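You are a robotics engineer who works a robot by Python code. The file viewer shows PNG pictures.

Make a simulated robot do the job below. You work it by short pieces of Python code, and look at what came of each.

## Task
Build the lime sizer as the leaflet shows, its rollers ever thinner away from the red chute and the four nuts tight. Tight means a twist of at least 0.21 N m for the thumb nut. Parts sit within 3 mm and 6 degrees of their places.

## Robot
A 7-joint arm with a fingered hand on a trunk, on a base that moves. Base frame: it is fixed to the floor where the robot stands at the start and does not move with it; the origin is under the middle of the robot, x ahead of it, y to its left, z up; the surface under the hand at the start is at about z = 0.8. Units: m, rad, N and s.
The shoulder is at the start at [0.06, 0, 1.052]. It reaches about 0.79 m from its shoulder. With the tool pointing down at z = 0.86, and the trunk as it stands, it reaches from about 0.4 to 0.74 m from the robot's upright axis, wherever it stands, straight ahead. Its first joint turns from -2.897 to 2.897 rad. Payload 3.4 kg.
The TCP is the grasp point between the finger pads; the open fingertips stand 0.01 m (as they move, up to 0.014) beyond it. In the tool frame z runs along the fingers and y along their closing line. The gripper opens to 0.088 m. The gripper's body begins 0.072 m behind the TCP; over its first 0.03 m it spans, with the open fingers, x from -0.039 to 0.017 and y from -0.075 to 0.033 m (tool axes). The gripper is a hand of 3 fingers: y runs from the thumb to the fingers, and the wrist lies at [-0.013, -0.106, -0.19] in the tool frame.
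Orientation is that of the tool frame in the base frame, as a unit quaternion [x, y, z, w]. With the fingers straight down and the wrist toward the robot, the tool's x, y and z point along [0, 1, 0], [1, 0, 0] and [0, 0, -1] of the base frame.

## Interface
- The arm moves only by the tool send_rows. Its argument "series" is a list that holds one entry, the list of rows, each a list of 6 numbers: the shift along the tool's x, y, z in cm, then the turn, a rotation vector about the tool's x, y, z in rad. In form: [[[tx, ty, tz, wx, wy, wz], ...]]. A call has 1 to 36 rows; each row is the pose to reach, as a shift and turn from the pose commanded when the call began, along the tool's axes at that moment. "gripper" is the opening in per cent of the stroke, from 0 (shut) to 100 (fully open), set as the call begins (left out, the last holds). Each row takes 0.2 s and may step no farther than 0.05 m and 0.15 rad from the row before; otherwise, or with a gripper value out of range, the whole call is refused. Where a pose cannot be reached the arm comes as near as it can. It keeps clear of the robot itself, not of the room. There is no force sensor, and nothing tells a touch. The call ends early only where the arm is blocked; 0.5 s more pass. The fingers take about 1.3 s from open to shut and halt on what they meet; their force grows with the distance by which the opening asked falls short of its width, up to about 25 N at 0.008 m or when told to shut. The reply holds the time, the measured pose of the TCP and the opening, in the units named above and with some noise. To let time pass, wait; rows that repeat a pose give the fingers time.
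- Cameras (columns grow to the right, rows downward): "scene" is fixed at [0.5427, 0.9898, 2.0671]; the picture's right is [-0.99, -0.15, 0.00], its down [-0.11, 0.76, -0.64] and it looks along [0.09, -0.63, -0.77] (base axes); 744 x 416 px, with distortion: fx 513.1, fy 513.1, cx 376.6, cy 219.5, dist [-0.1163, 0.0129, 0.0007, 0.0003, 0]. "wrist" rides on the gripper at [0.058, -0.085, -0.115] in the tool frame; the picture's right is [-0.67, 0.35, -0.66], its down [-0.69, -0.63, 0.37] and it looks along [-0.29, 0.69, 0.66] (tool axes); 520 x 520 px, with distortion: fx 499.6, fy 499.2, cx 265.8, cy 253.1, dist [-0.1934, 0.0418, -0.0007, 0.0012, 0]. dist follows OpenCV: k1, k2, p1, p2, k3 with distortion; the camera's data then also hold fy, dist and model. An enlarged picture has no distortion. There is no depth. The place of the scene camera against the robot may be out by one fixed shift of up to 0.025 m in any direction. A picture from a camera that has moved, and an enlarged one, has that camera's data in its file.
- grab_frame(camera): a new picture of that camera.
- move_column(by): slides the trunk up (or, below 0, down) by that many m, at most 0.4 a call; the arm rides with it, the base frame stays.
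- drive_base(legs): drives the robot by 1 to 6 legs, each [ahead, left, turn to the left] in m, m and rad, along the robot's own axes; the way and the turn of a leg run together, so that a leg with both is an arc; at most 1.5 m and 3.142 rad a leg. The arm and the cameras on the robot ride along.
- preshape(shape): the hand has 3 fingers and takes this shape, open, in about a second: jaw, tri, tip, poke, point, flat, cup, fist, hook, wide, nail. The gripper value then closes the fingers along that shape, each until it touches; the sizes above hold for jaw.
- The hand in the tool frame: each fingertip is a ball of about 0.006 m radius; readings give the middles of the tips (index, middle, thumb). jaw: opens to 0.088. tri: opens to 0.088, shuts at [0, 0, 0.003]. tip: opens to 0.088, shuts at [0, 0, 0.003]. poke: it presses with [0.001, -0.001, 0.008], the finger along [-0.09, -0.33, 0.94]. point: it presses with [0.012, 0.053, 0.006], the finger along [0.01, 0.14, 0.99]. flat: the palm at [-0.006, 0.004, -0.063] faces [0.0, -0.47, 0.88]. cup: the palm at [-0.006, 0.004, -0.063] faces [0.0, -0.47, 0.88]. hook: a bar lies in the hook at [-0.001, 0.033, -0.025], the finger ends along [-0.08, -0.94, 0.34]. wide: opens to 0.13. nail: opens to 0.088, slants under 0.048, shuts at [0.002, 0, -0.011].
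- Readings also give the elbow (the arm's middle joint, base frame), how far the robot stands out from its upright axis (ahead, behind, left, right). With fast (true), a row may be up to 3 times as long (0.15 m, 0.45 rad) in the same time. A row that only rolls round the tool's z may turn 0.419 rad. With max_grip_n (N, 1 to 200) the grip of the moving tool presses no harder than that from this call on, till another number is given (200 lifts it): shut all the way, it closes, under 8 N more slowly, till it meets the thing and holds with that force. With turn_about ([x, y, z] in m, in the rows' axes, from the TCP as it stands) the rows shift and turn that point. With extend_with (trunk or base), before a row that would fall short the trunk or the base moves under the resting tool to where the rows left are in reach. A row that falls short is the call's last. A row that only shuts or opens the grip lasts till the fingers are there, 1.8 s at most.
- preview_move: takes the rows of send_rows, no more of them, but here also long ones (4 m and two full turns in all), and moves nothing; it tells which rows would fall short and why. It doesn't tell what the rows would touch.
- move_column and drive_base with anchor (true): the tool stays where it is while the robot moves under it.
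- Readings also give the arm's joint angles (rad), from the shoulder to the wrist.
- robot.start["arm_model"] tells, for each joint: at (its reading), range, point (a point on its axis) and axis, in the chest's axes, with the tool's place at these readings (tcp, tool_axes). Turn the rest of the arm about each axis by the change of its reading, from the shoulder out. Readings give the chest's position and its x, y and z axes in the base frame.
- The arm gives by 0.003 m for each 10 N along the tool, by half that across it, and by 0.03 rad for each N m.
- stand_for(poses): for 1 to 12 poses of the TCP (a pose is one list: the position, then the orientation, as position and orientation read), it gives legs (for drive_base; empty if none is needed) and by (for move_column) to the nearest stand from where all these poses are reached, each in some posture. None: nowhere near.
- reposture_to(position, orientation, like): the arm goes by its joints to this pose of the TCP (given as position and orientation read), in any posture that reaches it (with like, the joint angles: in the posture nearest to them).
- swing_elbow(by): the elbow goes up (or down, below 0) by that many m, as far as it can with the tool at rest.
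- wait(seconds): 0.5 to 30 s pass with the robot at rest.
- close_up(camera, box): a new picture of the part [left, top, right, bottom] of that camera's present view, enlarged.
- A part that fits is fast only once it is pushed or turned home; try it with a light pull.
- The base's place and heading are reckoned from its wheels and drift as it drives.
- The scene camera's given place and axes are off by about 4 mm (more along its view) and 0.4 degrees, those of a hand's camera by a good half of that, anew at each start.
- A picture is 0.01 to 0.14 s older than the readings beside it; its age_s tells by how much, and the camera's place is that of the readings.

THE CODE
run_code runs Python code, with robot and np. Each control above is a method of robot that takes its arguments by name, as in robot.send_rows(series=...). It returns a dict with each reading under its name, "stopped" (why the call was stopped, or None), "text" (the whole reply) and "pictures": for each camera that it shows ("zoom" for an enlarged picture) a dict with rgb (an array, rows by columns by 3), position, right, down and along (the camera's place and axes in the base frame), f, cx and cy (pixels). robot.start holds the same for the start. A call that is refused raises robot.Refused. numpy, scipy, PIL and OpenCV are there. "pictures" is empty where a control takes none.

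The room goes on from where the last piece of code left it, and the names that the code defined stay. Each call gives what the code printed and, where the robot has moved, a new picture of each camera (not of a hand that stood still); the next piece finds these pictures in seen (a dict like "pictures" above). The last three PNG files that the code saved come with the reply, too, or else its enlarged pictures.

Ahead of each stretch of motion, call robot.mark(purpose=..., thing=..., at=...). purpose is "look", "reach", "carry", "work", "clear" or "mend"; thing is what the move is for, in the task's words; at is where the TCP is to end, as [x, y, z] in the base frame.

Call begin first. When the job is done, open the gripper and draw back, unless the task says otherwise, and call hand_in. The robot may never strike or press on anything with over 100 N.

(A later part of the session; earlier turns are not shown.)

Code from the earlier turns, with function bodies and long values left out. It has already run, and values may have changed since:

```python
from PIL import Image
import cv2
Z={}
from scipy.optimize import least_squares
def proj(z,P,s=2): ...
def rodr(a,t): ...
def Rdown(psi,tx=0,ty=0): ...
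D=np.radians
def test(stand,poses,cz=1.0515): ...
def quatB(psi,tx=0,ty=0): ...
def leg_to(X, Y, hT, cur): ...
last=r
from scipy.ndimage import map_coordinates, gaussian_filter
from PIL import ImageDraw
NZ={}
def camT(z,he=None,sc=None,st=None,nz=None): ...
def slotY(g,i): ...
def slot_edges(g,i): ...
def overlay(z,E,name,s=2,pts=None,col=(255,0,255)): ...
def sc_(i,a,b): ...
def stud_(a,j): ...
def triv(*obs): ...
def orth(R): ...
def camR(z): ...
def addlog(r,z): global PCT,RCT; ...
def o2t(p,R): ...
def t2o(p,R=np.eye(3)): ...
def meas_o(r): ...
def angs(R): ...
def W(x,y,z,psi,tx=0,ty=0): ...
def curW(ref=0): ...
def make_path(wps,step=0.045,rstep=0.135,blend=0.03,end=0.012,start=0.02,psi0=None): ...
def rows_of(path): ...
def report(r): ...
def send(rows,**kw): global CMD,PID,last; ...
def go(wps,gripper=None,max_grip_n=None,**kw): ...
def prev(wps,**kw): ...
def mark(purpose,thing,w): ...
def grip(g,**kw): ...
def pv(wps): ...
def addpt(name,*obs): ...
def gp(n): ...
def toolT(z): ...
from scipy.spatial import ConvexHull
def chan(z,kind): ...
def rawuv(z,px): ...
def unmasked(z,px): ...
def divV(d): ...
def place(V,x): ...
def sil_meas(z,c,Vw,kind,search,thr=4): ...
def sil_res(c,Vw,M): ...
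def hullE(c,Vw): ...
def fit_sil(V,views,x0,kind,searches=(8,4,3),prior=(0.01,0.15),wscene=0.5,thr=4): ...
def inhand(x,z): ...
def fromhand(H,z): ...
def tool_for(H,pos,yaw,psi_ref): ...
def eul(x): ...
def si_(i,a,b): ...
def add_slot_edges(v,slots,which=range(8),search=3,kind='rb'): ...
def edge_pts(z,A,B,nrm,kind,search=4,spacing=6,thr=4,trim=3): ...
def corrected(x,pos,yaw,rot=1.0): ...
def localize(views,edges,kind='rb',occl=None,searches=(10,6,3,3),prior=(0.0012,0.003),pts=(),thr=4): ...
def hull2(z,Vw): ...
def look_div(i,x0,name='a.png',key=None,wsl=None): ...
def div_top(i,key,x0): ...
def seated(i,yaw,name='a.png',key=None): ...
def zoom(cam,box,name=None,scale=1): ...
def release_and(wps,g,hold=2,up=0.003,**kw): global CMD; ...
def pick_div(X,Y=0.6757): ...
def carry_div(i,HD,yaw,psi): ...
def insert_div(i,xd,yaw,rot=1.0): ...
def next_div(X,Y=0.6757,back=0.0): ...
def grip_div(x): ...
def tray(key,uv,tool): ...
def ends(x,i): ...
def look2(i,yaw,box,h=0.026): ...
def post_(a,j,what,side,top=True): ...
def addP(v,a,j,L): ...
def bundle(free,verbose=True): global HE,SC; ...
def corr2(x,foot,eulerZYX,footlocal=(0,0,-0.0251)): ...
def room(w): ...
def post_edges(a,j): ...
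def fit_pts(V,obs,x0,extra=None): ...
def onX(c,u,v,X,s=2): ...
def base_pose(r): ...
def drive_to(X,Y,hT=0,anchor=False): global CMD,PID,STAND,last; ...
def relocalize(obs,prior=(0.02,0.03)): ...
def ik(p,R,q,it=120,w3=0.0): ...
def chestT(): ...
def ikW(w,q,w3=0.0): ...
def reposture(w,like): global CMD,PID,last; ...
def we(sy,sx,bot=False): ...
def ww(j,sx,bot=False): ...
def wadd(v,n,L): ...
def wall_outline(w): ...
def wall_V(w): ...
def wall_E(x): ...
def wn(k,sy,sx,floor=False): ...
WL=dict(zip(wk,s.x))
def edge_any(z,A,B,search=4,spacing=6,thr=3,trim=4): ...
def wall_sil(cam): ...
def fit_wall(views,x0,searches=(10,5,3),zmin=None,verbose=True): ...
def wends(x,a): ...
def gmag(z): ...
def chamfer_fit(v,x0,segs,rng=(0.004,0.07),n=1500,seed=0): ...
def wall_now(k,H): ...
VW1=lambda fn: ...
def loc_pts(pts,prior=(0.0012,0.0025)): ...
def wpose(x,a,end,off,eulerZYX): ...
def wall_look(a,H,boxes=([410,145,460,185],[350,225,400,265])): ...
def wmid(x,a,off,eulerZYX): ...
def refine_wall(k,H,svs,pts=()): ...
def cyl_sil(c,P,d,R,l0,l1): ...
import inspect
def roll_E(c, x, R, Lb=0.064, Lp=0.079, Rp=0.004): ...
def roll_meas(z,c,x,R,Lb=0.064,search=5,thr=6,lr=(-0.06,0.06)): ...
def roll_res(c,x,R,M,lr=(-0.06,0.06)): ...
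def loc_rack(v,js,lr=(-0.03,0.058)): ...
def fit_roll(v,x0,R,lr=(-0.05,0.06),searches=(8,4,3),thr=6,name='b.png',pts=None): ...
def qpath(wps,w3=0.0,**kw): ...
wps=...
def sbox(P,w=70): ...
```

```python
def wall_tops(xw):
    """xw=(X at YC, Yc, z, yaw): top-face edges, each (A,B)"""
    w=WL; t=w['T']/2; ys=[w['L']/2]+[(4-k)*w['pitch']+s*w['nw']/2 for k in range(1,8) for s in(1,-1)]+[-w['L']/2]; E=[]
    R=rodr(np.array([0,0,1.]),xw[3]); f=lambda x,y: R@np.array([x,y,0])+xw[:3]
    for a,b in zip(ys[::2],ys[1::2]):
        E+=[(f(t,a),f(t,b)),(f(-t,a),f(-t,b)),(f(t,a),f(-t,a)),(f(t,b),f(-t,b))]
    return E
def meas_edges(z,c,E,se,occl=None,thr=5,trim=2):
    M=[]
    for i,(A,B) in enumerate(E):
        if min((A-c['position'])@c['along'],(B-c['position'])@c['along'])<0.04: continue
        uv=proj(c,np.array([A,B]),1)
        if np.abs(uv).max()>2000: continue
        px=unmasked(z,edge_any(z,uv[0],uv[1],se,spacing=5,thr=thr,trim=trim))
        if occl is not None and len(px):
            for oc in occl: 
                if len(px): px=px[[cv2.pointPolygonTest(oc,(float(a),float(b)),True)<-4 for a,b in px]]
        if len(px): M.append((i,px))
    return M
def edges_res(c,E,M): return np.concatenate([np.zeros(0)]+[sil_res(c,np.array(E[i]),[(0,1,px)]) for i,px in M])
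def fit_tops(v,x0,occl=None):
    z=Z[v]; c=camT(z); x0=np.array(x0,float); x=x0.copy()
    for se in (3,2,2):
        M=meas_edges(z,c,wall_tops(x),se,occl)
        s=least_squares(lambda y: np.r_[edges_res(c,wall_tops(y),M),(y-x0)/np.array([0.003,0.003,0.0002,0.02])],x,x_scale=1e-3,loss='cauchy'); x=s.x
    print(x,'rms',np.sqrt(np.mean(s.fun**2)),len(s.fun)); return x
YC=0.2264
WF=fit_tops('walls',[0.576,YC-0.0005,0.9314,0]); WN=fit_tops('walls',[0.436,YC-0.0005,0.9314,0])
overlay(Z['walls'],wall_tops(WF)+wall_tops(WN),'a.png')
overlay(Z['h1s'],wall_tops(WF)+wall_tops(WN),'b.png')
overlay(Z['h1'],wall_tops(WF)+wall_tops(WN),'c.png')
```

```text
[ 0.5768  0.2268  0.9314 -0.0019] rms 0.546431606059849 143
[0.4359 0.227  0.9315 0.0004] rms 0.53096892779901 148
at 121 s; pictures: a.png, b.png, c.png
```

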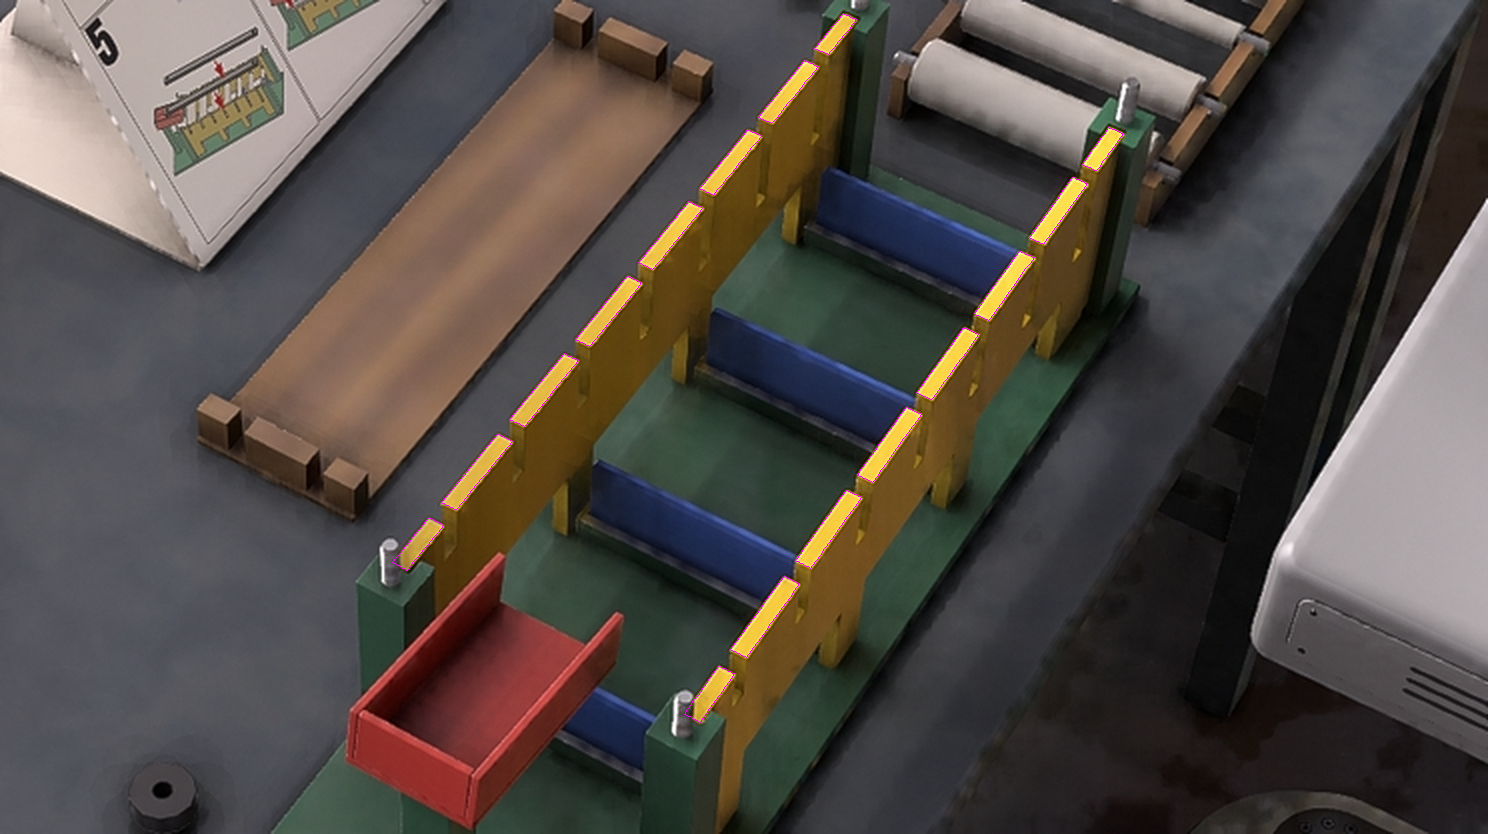

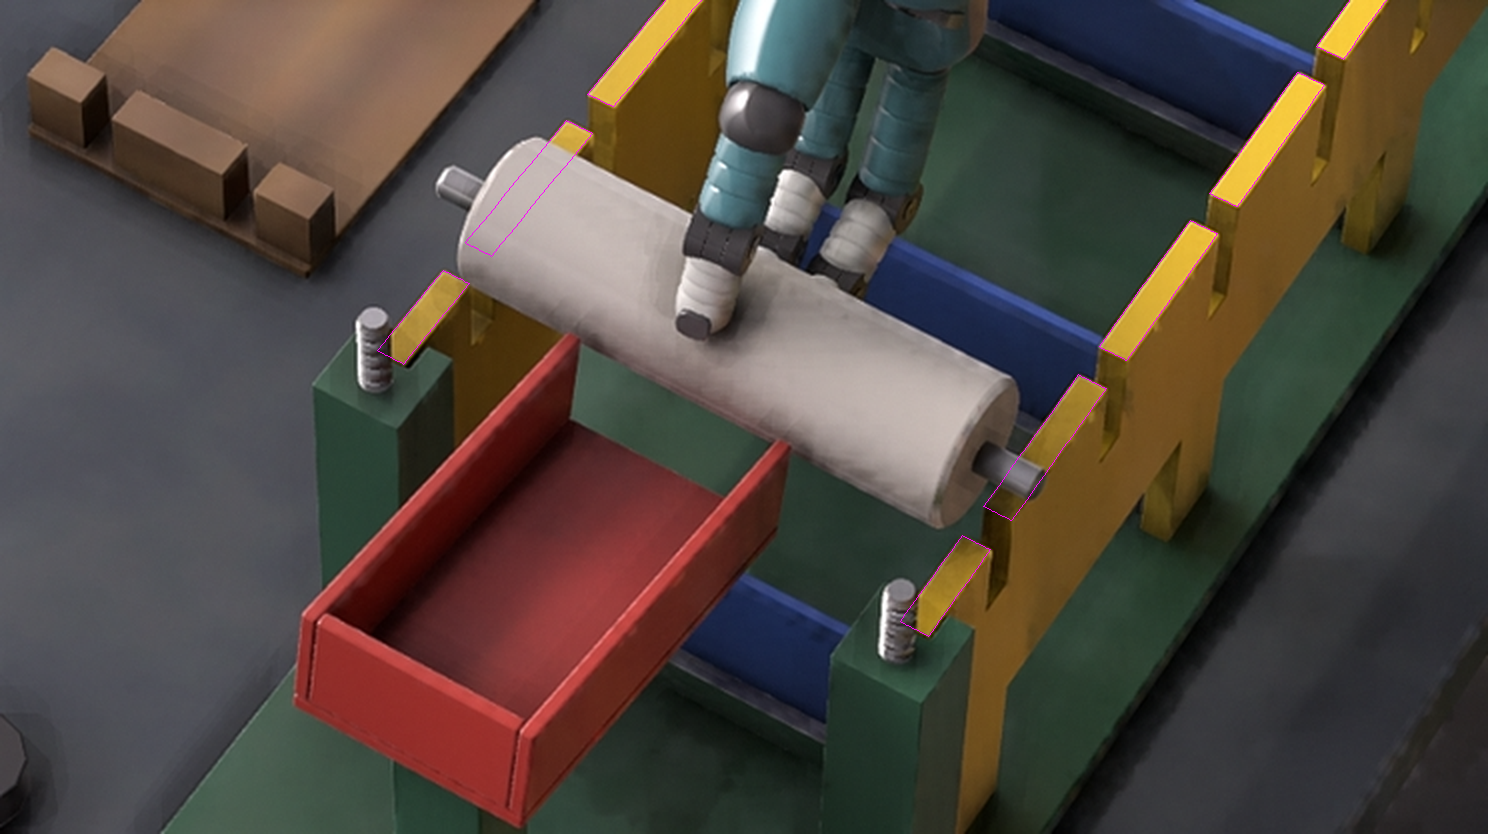

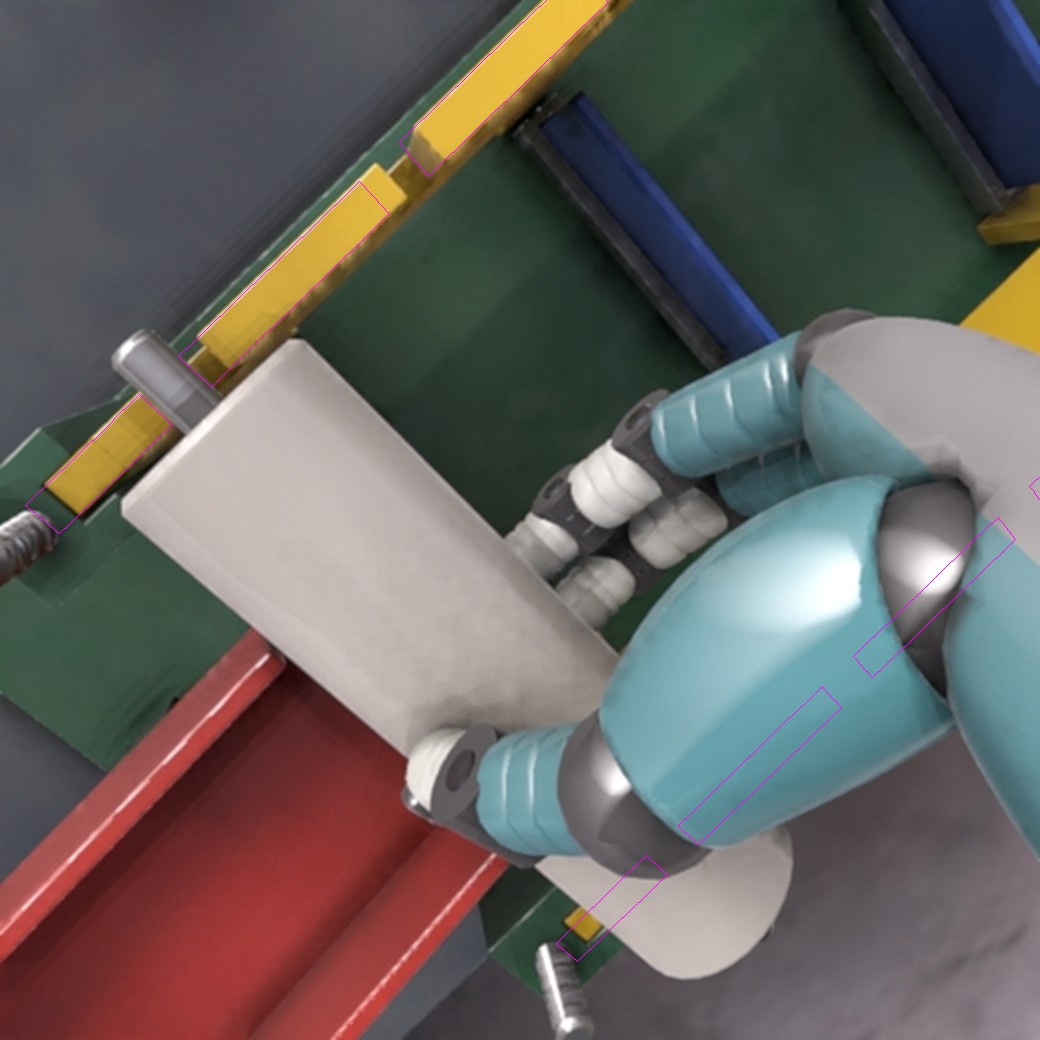

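```python
RG=dict(Lb=0.063,ch=0.0015,Lp=0.078,Rp=0.004,cp=0.001)
def roll_parts(x,R,g=None,n=40):
    g=RG if g is None else g
    P=np.array(x[:3]); d=np.array([np.cos(x[3])*np.cos(x[4]),np.sin(x[3])*np.cos(x[4]),np.sin(x[4])])
    u=np.cross(d,[0,0,1.]); u/=np.linalg.norm(u); v=np.cross(d,u); a=np.linspace(0,2*np.pi,n,endpoint=False); ring=np.cos(a)[:,None]*u+np.sin(a)[:,None]*v
    f=lambda L: np.vstack([P+l*d+r*ring for l,r in L])
    return [f([(s*g['Lb'],R-g['ch']) for s in(1,-1)]+[(s*(g['Lb']-g['ch']),R) for s in(1,-1)])]+[f([(s*g['Lb'],g['Rp']),(s*(g['Lp']-g['cp']),g['Rp']),(s*g['Lp'],g['Rp']-g['cp'])]) for s in(1,-1)]
def hull2(c,V):
    uv=proj(c,V,1); return uv[ConvexHull(uv).vertices]
def sdist(H,px):
    A=H; B=np.roll(H,-1,0); d=B-A; d/=np.linalg.norm(d,axis=1)[:,None]+1e-12; n=np.c_[d[:,1],-d[:,0]]
    return ((px[:,None,:]-A[None])*n[None]).sum(2).max(1)
def prof_edge(z,p,n,search,thr):
    if 'sm' not in z: z['sm']=[gaussian_filter(z['rgb'][...,k].astype(float),0.6) for k in range(3)]
    h,w=z['rgb'].shape[:2]
    if not(search+3<p[0]<w-search-4 and search+3<p[1]<h-search-4): return None
    d=np.array([n[1],-n[0]]); s=np.arange(-search-1,search+1.01,0.25)
    pr=np.array([np.mean([map_coordinates(im,(p+k*d+s[:,None]*n)[:,::-1].T,order=1) for k in(-0.8,0,0.8)],0) for im in z['sm']])
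    g=np.linalg.norm(pr[:,8:]-pr[:,:-8],axis=0)/2; ss=s[4:-4]; i=int(np.argmax(g*(1-0.3*(ss/search)**2)))
    if g[i]<thr or i<2 or i>len(g)-3: return None
    lo,hi=max(0,i-4),min(len(g),i+5); w_=np.clip(g[lo:hi]-0.5*g[i],0,None); return p+n*(w_@ss[lo:hi]/w_.sum())
def parts_meas(z,c,parts,se,thr=5,sp=5,occl=()):
    Hs=[hull2(c,V) for V in parts]; M=[]
    for k,H in enumerate(Hs):
        Hc=np.vstack([H,H[:1]]); L=np.r_[0,np.cumsum(np.linalg.norm(np.diff(Hc,axis=0),axis=1))]; out=[]
        for t in np.arange(0,L[-1],sp if k==0 else sp*0.6):
            f=lambda t: np.array([np.interp(t%L[-1],L,Hc[:,0]),np.interp(t%L[-1],L,Hc[:,1])])
            p=f(t); d=f(t+1)-f(t-1); d/=np.linalg.norm(d); n=np.array([d[1],-d[0]])
            if any(sdist(H2,p[None])[0]<3 for j,H2 in enumerate(Hs) if j!=k): continue
            if any(cv2.pointPolygonTest(oc,(float(p[0]),float(p[1])),True)>-3 for oc in occl): continue
            e=prof_edge(z,p,n,se,thr)
            if e is not None: out.append(e)
        M.append(unmasked(z,np.array(out).reshape(-1,2)))
    return M
def parts_res(c,parts,M): return np.concatenate([np.zeros(0)]+[sdist(hull2(c,V),px)/0.5/np.sqrt(max(1,len(px)/25)) for V,px in zip(parts,M) if len(px)])
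def draw_parts(z,parts,M,name,extra=()):
    c=camT(z); im=Image.fromarray(z['rgb']); im=im.resize((im.width*2,im.height*2),Image.LANCZOS); d=ImageDraw.Draw(im)
    for V in parts:
        H=(hull2(c,V)+0.5)*2-0.5; d.line([tuple(p) for p in np.vstack([H,H[:1]])],fill=(255,0,255))
    for px in M:
        for u,v in (px+0.5)*2-0.5: d.ellipse([u-1.5,v-1.5,u+1.5,v+1.5],outline=(0,255,0))
    for e in extra:
        if ((np.array(e)-c['position'])@c['along']).min()>0.03: d.line([tuple(p) for p in proj(c,np.array(e))],fill=(0,255,255))
    im.save(name)
def hand_occl(z,tool):
    """rough outline of the hand in a scene picture"""
    p,R=tool; V=np.array([[x,y,zz] for x in(-0.02,0.016) for y,zz in[(-0.034,0.012),(0.034,0.012),(0.055,-0.03),(-0.05,-0.03)]]+[[x,y,zz] for x in(-0.045,0.03) for y,zz in[(0.04,-0.075),(-0.08,-0.075),(-0.14,-0.2),(-0.06,-0.2)]])
    return hull2(camT(z),V@R.T+p).astype(np.float32)
def fit_roller(views,x0,R,searches=(8,4,2.5),free=(),names=('a.png','b.png'),thr=5):
    global RG
    x0=np.array(x0,float); x=np.r_[x0,[RG[k] for k in free]]; xp=x.copy(); C={v:camT(Z[v]) for v in views}
    tl=toolT(Z[views[0]]) if Z[views[0]]['cam']=='wrist' else None
    pf=lambda y: roll_parts(y,R,{**RG,**dict(zip(free,y[5:]))})
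    for se in searches:
        MM={v:parts_meas(Z[v],C[v],pf(x),se,thr,occl=[hand_occl(Z[v],tl)] if Z[v]['cam']=='scene' and tl is not None else []) for v in views}
        s=least_squares(lambda y: np.concatenate([parts_res(C[v],pf(y),MM[v]) for v in views]+[(y-xp)/np.r_[0.01,0.01,0.01,0.1,0.1,[0.001]*len(free)]]),x,x_scale=1e-3,loss='cauchy' if se<6 else 'soft_l1'); x=s.x
    cov=np.linalg.inv(s.jac.T@s.jac); RG.update(zip(free,x[5:]))
    print('roller',x[:3],np.degrees(x[3:5]).round(2),x[5:],'rms',np.sqrt(np.mean(s.fun**2)).round(2),'sd',np.sqrt(np.diag(cov)))
    for v,nm in zip(views,names): draw_parts(Z[v],pf(x),MM[v],nm,wall_tops(WF)+wall_tops(WN))
    return x[:5]
def loc_frame(v,occl_parts=(),y0=None,searches=(7,4,2.5),extra=()):
    z=Z[v]; y=np.zeros(6) if y0 is None else np.array(y0,float); yp=y.copy(); E=wall_tops(WF)+wall_tops(WN)+list(extra)
    for se in searches:
        c=camT(z,nz=y); oc=[hull2(c,V).astype(np.float32) for V in occl_parts]
        M=meas_edges(z,c,E,se,oc)
        s=least_squares(lambda y: np.r_[edges_res(camT(z,nz=y),E,M),(y-yp)/np.r_[[0.002]*3,[0.003]*3]],y,x_scale=1e-3,loss='cauchy' if se<6 else 'soft_l1'); y=s.x
    NZ[z['pid']]=y; p,R=toolT(z); cw_=curW(angs(R)[0]); print('nz',y,'rms',np.sqrt(np.mean(s.fun**2)).round(2),len(s.fun),'tool',p,np.degrees(angs(R)).round(2),'tool-cmd',p-cw_[:3])
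x0=[0.506,0.386,0.956,0,0]
loc_frame('h1',roll_parts(x0,0.019),y0=[0,0.0035,0,0,0,0])
x=fit_roller(['h1','h1s'],x0,0.019,free=('Lb','Lp','Rp','ch'))
p,R_=toolT(Z['h1']); print(R_.T@(x[:3]-p))
```

```text
nz [-0.0002  0.0042  0.002   0.0018  0.0105  0.0035] rms 0.91 140 tool [0.507  0.3842 0.9582] [-89.87  46.81  -0.75] tool-cmd [-0.0002  0.0042  0.0002]
roller [0.5044 0.3879 0.9566] [-0.18  0.63] [0.0649 0.08   0.0041 0.0021] rms 0.58 sd [0.0001 0.     0.0001 0.0006 0.0011 0.0001 0.0001 0.     0.0002]
[-0.0025 -0.0013  0.0039]
at 121 s; pictures: a.png, b.png
```

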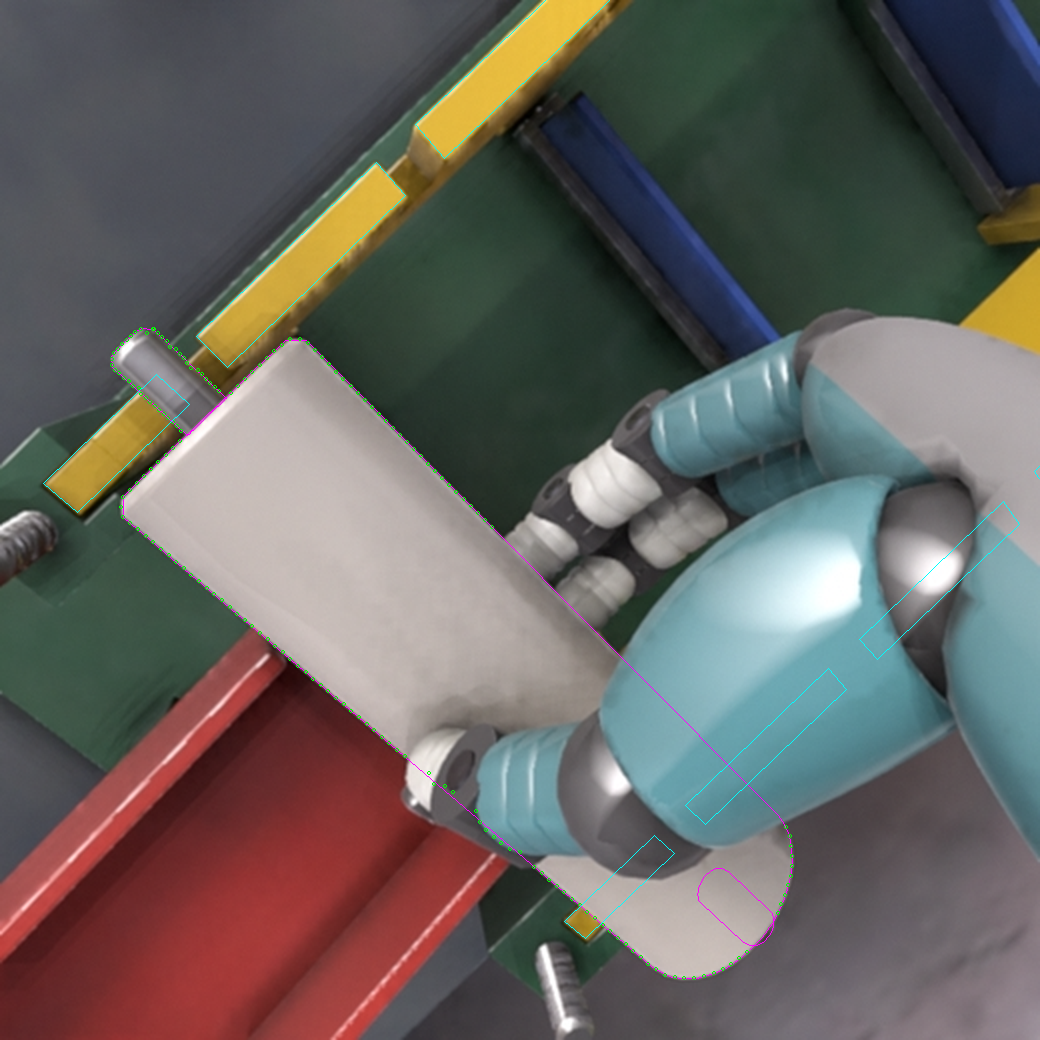

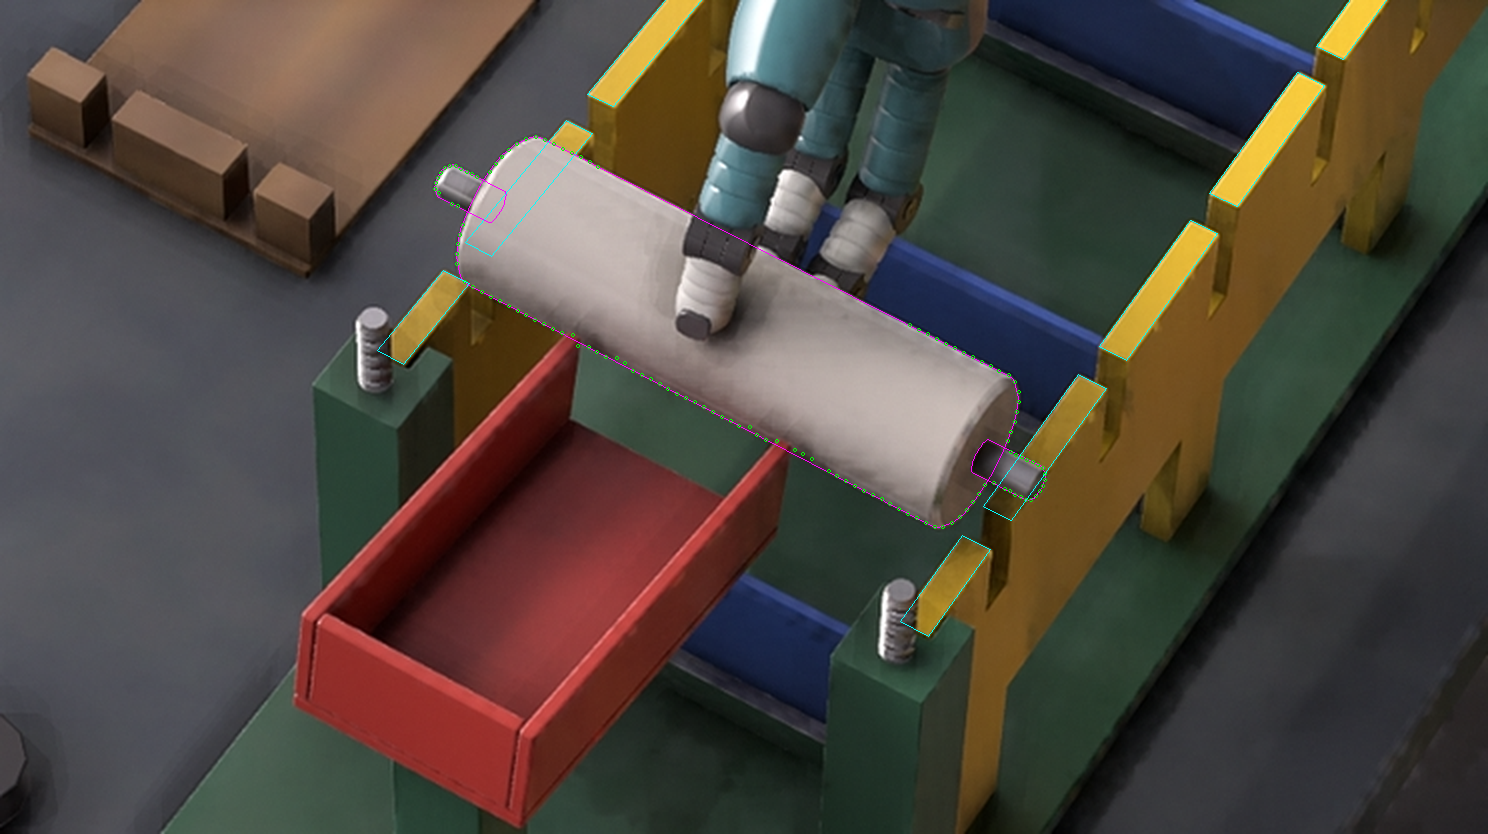

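```python
RG.update(Lb=0.065,Lp=0.080,Rp=0.004,ch=0.002)
def seat(k):
    Y=0.2269+(4-k)*WL['pitch']; Xf=WF[0]-WF[3]*(Y-WF[1]); Xn=WN[0]-WN[3]*(Y-WN[1])
    return np.array([(Xf+Xn)/2,Y,0.9314-WL['d1']-(k-1)*WL['dd']+0.004])
print([seat(k) for k in range(1,8)])
c0=curW(D(-90)); dl=seat(1)-x[:3]; print(dl)
w1=c0+[dl[0],dl[1],-0.003,0,0,0]; w2=c0+[dl[0],dl[1],dl[2]+0.0003,0,0,0]
go([w1,w2],start=0.004,end=0.004,step=0.012,blend=0.003)
Z['s1']=zoom('wrist',[0,0,520,520],'a.png',2); Z['s1s']=zoom('scene',[345,215,445,285],'b.png',2)
x1=np.r_[seat(1),0,0]
loc_frame('s1',roll_parts(x1,0.019),y0=[0,0.0035,0,0,0,0])
x=fit_roller(['s1','s1s'],x1,0.019,searches=(6,3,2.5)); print(x[:3]-seat(1))
```

```text
[array([0.5065, 0.3886, 0.9105]), array([0.5064, 0.3347, 0.9058]), array([0.5064, 0.2808, 0.901 ]), array([0.5063, 0.2269, 0.8963]), array([0.5063, 0.173 , 0.8915]), array([0.5063, 0.1191, 0.8868]), array([0.5062, 0.0652, 0.882 ])]
[ 0.0021  0.0008 -0.0461]
7 rows
t 122.9 stopped None meas [0.509  0.3811 0.9123] [-89.89  46.79  -0.2 ] cmd [0.5093 0.3808 0.9122] [-90.  47.   0.] gap 0.0298 q [-0.812, 0.585, -0.077, 1.525, 0.213, 0.927, 2.203] trunk 0.066
cam in tool [ 0.0587 -0.0843 -0.1139] [0.0023 0.0003 0.0002]
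nz [0.0005 0.0044 0.0032 0.0002 0.0032 0.0011] rms 1.19 204 tool [0.5098 0.3847 0.9133] [-89.85  46.7   -0.31] tool-cmd [0.0005 0.0039 0.0011]
roller [0.5072 0.3884 0.9117] [0.16 0.4 ] [] rms 0.92 sd [0.0001 0.     0.0001 0.0007 0.0016]
[ 0.0007 -0.0002  0.0012]
at 123 s; pictures: scene, wrist, a.png, b.png
```

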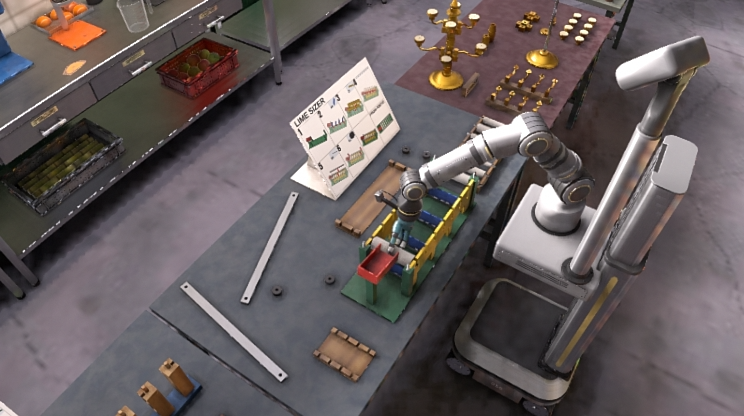

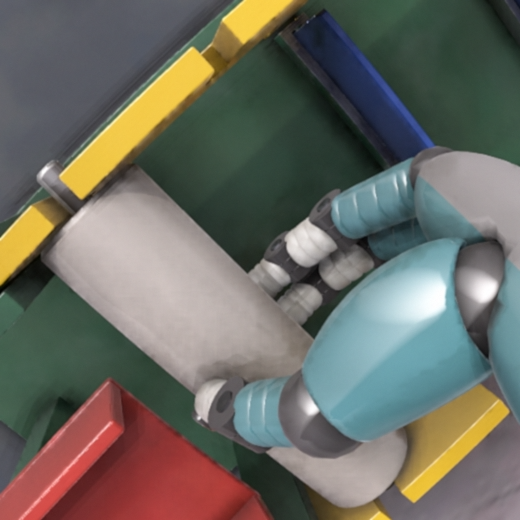

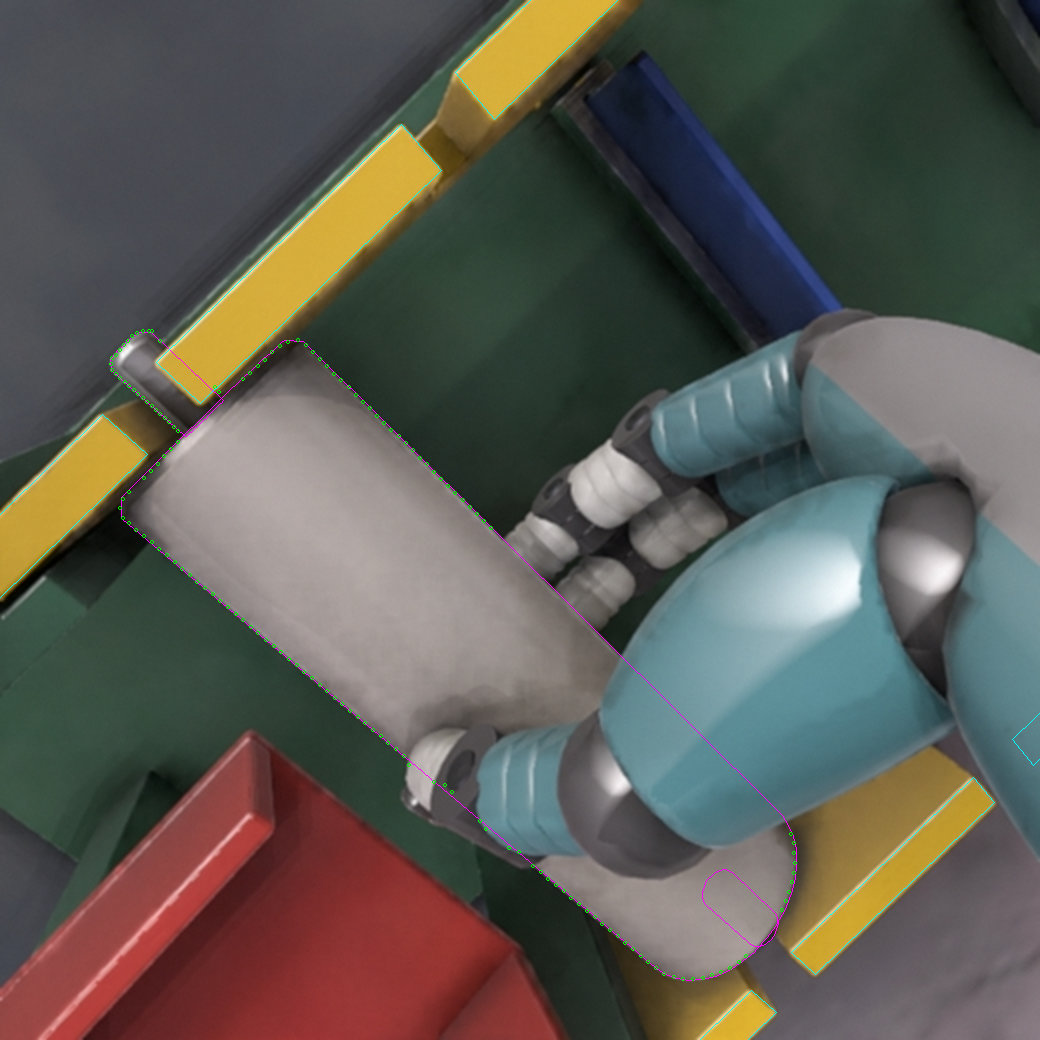

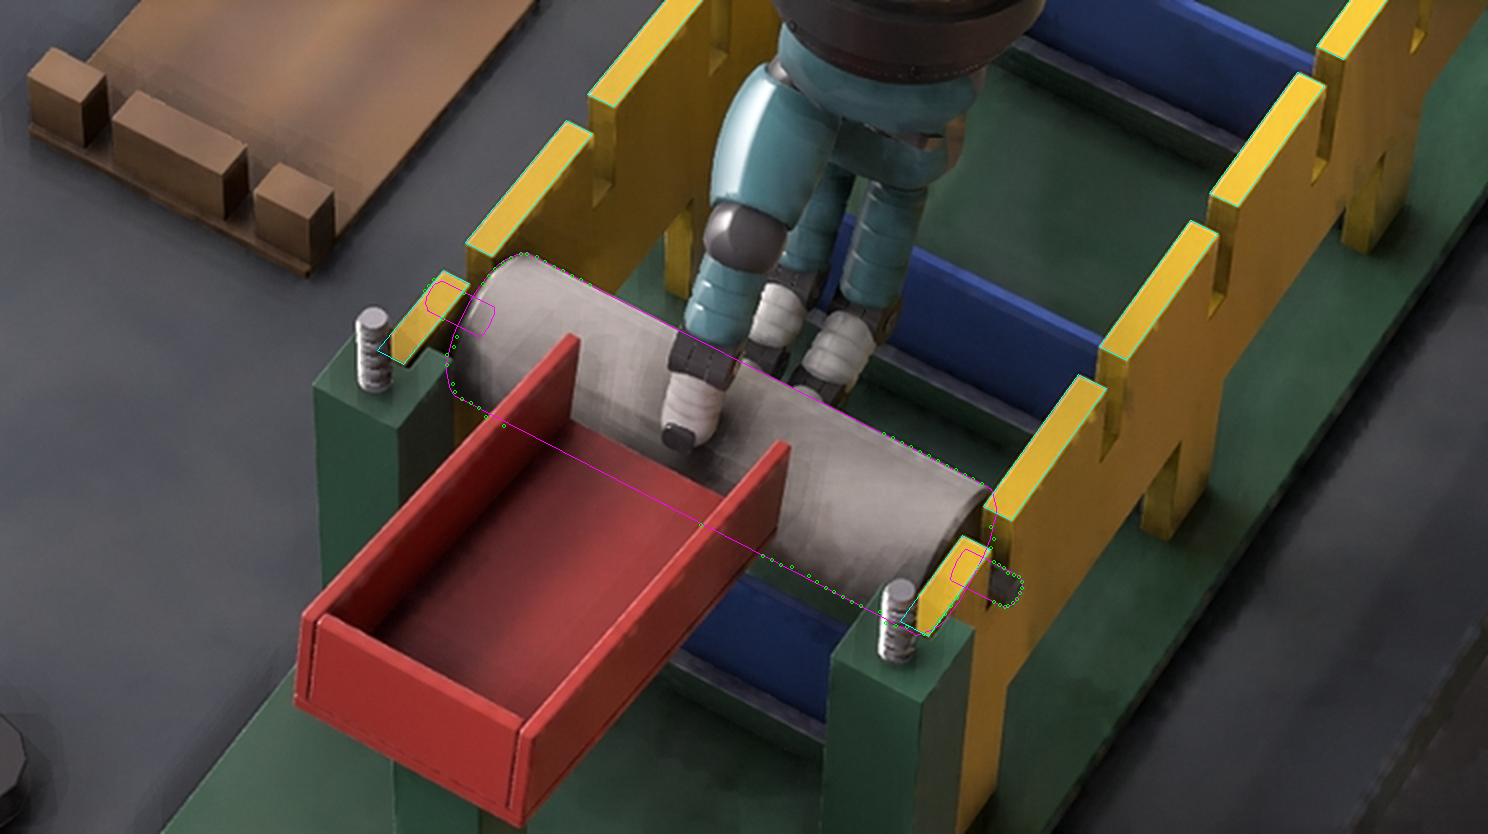

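```python
def qpath(wps,w3=0.0,every=2,**kw):
    q=np.array(last['joint angles']); P=make_path(wps,**kw)
    for i,w in enumerate(P):
        o=ikW(w,q,w3); q=o[0]
        if i%every==0 or i==len(P)-1: print(w[:3].round(3),np.degrees(w[3:]).round(0),np.round(q,2),'' if o[1]<1e-4 else 'ERR %.4f'%o[1])
c0=curW(D(-90))
wps=[c0+[0,-0.026,0.024,0,0,0],W(0.52,0.33,0.975,-80,38),W(0.60,0.16,0.99,0,10),W(0.52,-0.035,0.985,80,0),W(0.505,-0.0521,0.93,90,0),W(0.505,-0.0521,0.875,90,0)]
kw=dict(start=0.008,end=0.012,blend=[0.015,0.04,0.08,0.03,0.02],rstep=0.145,step=0.048)
prev(wps,**kw); qpath(wps,**kw)
```

```text
29 rows: every row is in reach
fingertips at the last pose, as now bent (base frame): [[0.439, -0.242, 0.872], [0.452, -0.247, 0.872], [0.425, -0.283, 0.872]]
[0.509 0.375 0.918] [-90.  47.   0.] [-0.77  0.55 -0.03  1.55  0.18  0.92  2.22] 
[0.511 0.352 0.941] [-89.  46.   0.] [-0.73  0.48 -0.02  1.59  0.16  0.98  2.18] 
[0.522 0.326 0.973] [-78.  38.   0.] [-0.7   0.48 -0.01  1.45  0.01  1.21  2.04] 
[0.538 0.293 0.978] [-62.  32.   0.] [-0.65  0.49 -0.    1.42 -0.09  1.25  1.77] 
[0.553 0.26  0.981] [-47.  26.   0.] [-0.6   0.46 -0.    1.45 -0.19  1.21  1.49] 
[0.568 0.227 0.984] [-32.  21.   0.] [-0.56  0.4  -0.    1.54 -0.28  1.09  1.22] 
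[0.584 0.194 0.987] [-16.  16.   0.] [-0.49  0.32 -0.    1.65 -0.32  0.92  0.93] 
[0.593 0.16  0.989] [-0. 11.  0.] [-0.38  0.23 -0.    1.79 -0.26  0.72  0.55] 
[0.584 0.122 0.989] [16.  8.  0.] [-0.24  0.12  0.    1.93  0.03  0.58 -0.05] 
[0.568 0.082 0.988] [32.  6.  0.] [-0.07  0.06  0.    2.02  0.43  0.62 -0.79] 
[0.552 0.042 0.987] [48.  4.  0.] [ 0.11  0.06  0.    2.04  0.67  0.81 -1.37] 
[0.535 0.003 0.986] [65.  2.  0.] [ 0.28  0.12  0.    1.98  0.71  1.05 -1.77] 
[ 0.518 -0.036  0.976] [81.  0.  0.] [ 0.4   0.23  0.01  1.88  0.66  1.27 -2.08] 
[ 0.505 -0.052  0.906] [90.  0.  0.] [ 0.45  0.4   0.03  1.9   0.62  1.21 -2.33] 
[ 0.505 -0.052  0.875] [90.  0.  0.] [ 0.46  0.47  0.04  1.92  0.63  1.14 -2.38]
at 123 s; pictures: scene, wrist
```

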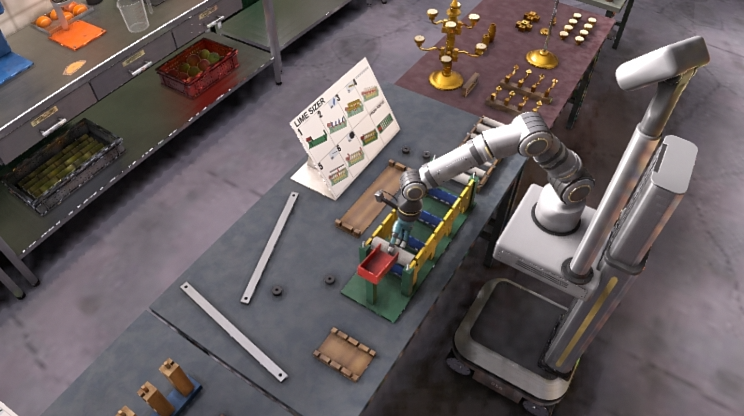

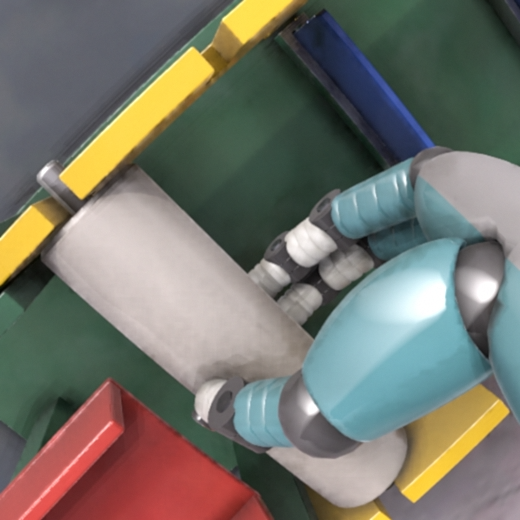

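```python
mark('clear','thickest roller',wps[0])
grip(47)
mark('reach','second-thickest roller',W(0.505,-0.0521,0.832,90,0))
go(wps,**kw)
Z['p2']=zoom('wrist',[0,0,520,520],'a.png',2); Z['p2s']=zoom('scene',[345,215,445,285],'b.png',2)
x=fit_roller(['p2s'],np.r_[seat(1),0,0],0.019,searches=(4,3,2.5),names=('b.png',)); print(x[:3]-seat(1))
```

```text
t 124.0 stopped None meas [0.5091 0.3808 0.9126] [-89.89  46.81  -0.09] cmd [0.5093 0.3808 0.9122] [-90.  47.   0.] gap 0.0411 q [-0.812, 0.585, -0.077, 1.525, 0.213, 0.927, 2.203] trunk 0.066
29 rows
t 130.9 stopped None meas [ 0.5052 -0.0519  0.8756] [90.07 -0.16 -0.2 ] cmd [ 0.505  -0.0521  0.875 ] [90.  0.  0.] gap 0.0412 q [0.269, 0.48, -0.18, 1.916, 0.723, 1.185, -2.445] trunk 0.066
cam in tool [ 0.0595 -0.0851 -0.1144] [ 0.0033 -0.0025  0.0008]
roller [0.5079 0.3873 0.9092] [ 0.28 -0.19] [] rms 0.87 sd [0.0013 0.0023 0.0035 0.0092 0.0147]
[ 0.0014 -0.0013 -0.0014]
at 131 s; pictures: scene, wrist, a.png, b.png
```

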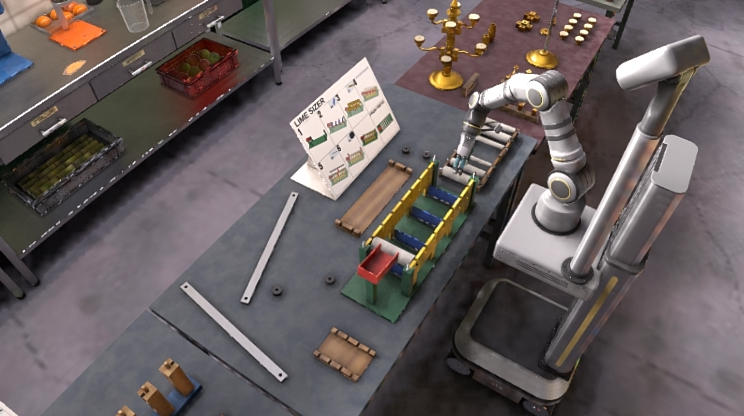

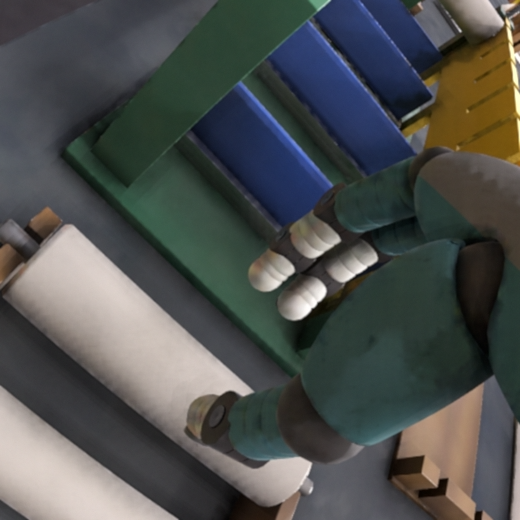

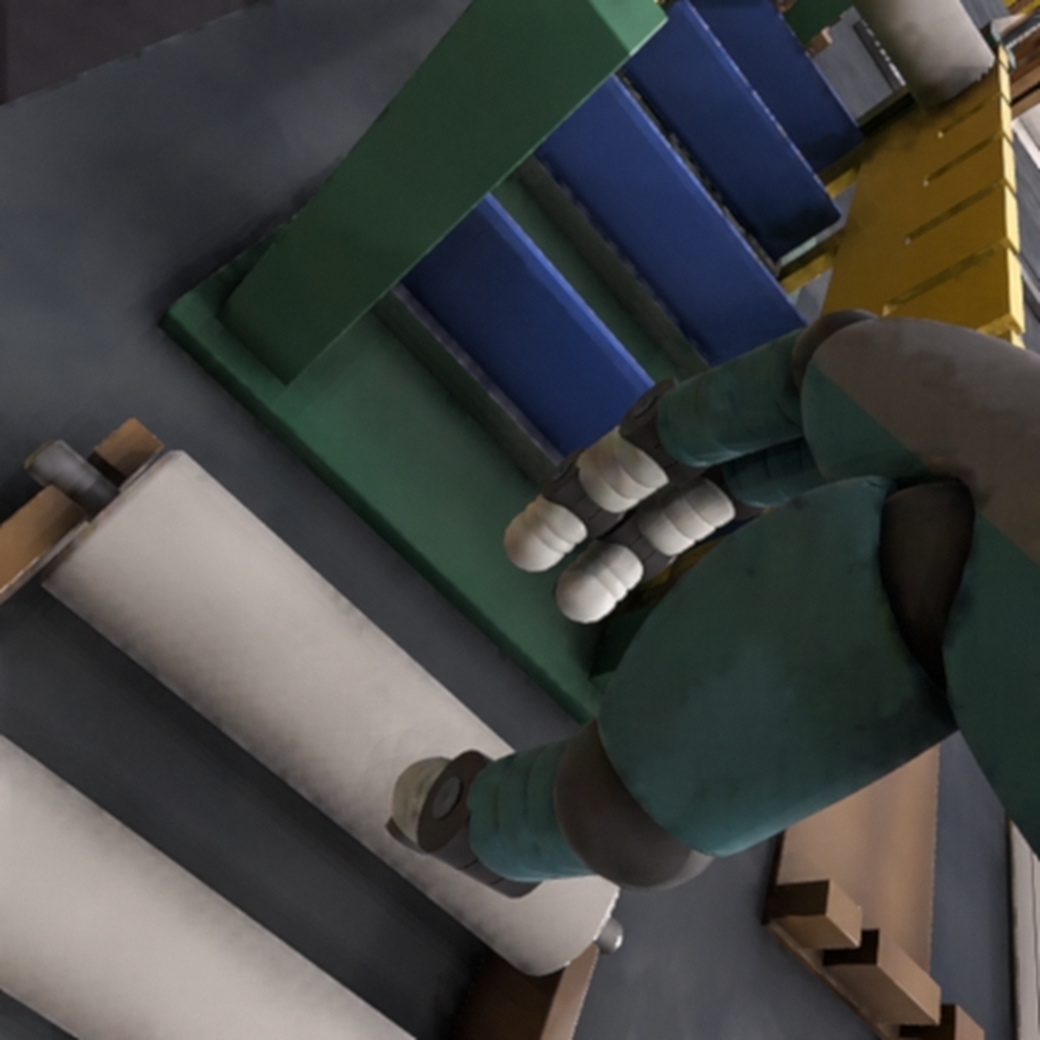

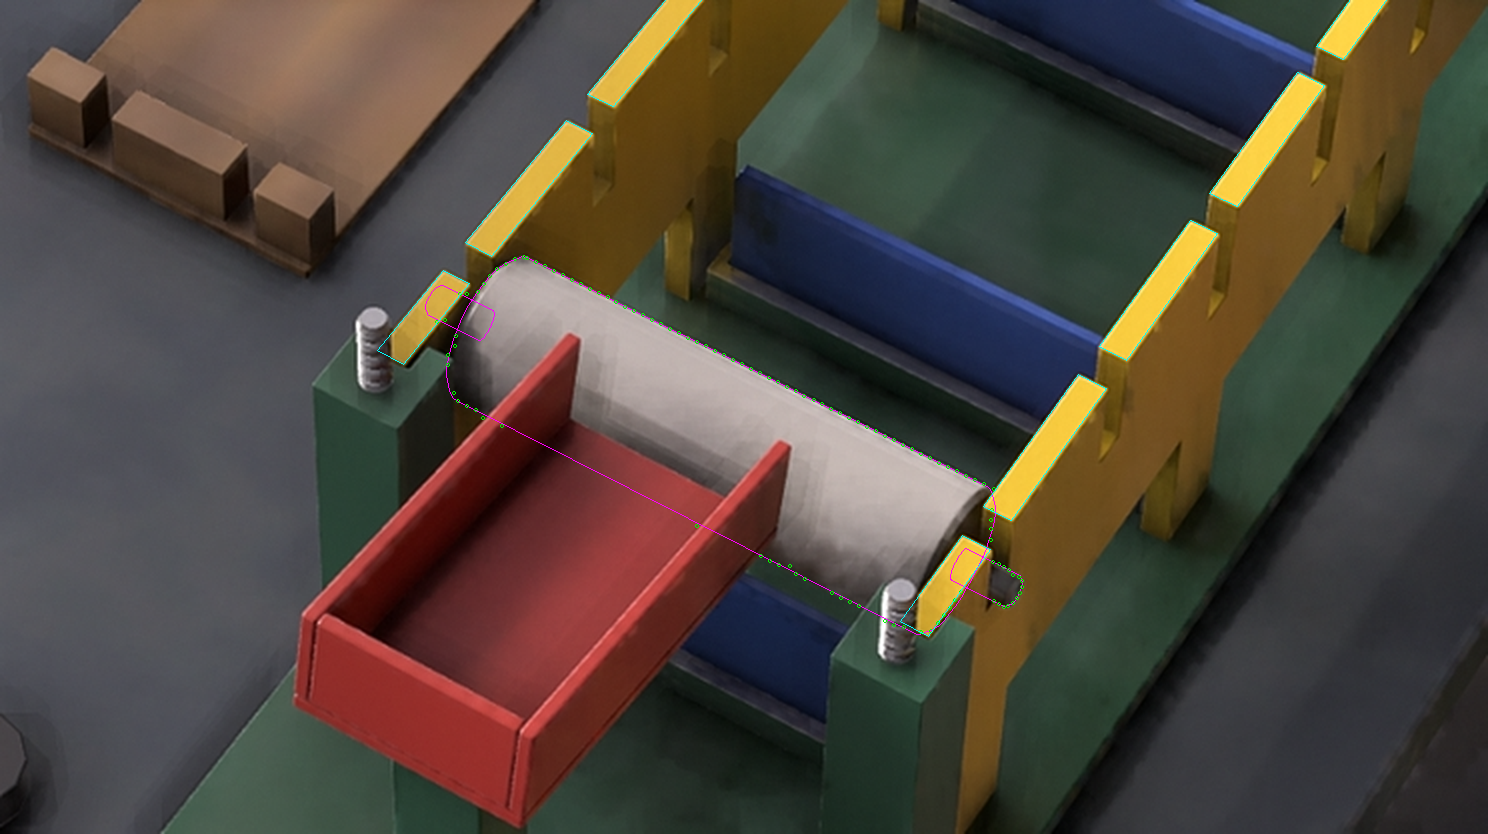

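```python
RAD=[0.017,0.013,0.007,0.019,0.009,0.015,0.011]
RY=[-0.0501-0.0539*j for j in range(7)]
x=fit_roller(['p2'],[0.505,RY[0],0.831,0,0],RAD[0],names=('a.png',))
p,R_=toolT(Z['p2']); print(p,x[:3]-p)
x_=fit_roller(['p2'],[0.505,RY[1],0.831,0,0],RAD[1],names=('b.png',))
```

```text
roller [ 0.5046 -0.0529  0.8302] [ 0.14 -0.77] [] rms 0.92 sd [0.0001 0.0001 0.0003 0.0024 0.0041]
[ 0.5036 -0.0506  0.8749] [ 0.001  -0.0023 -0.0448]
roller [ 0.505  -0.1029  0.8164] [-0.26  0.44] [] rms 0.28 sd [0.01   0.0005 0.0019 0.0253 0.0917]
at 131 s; pictures: a.png, b.png
```

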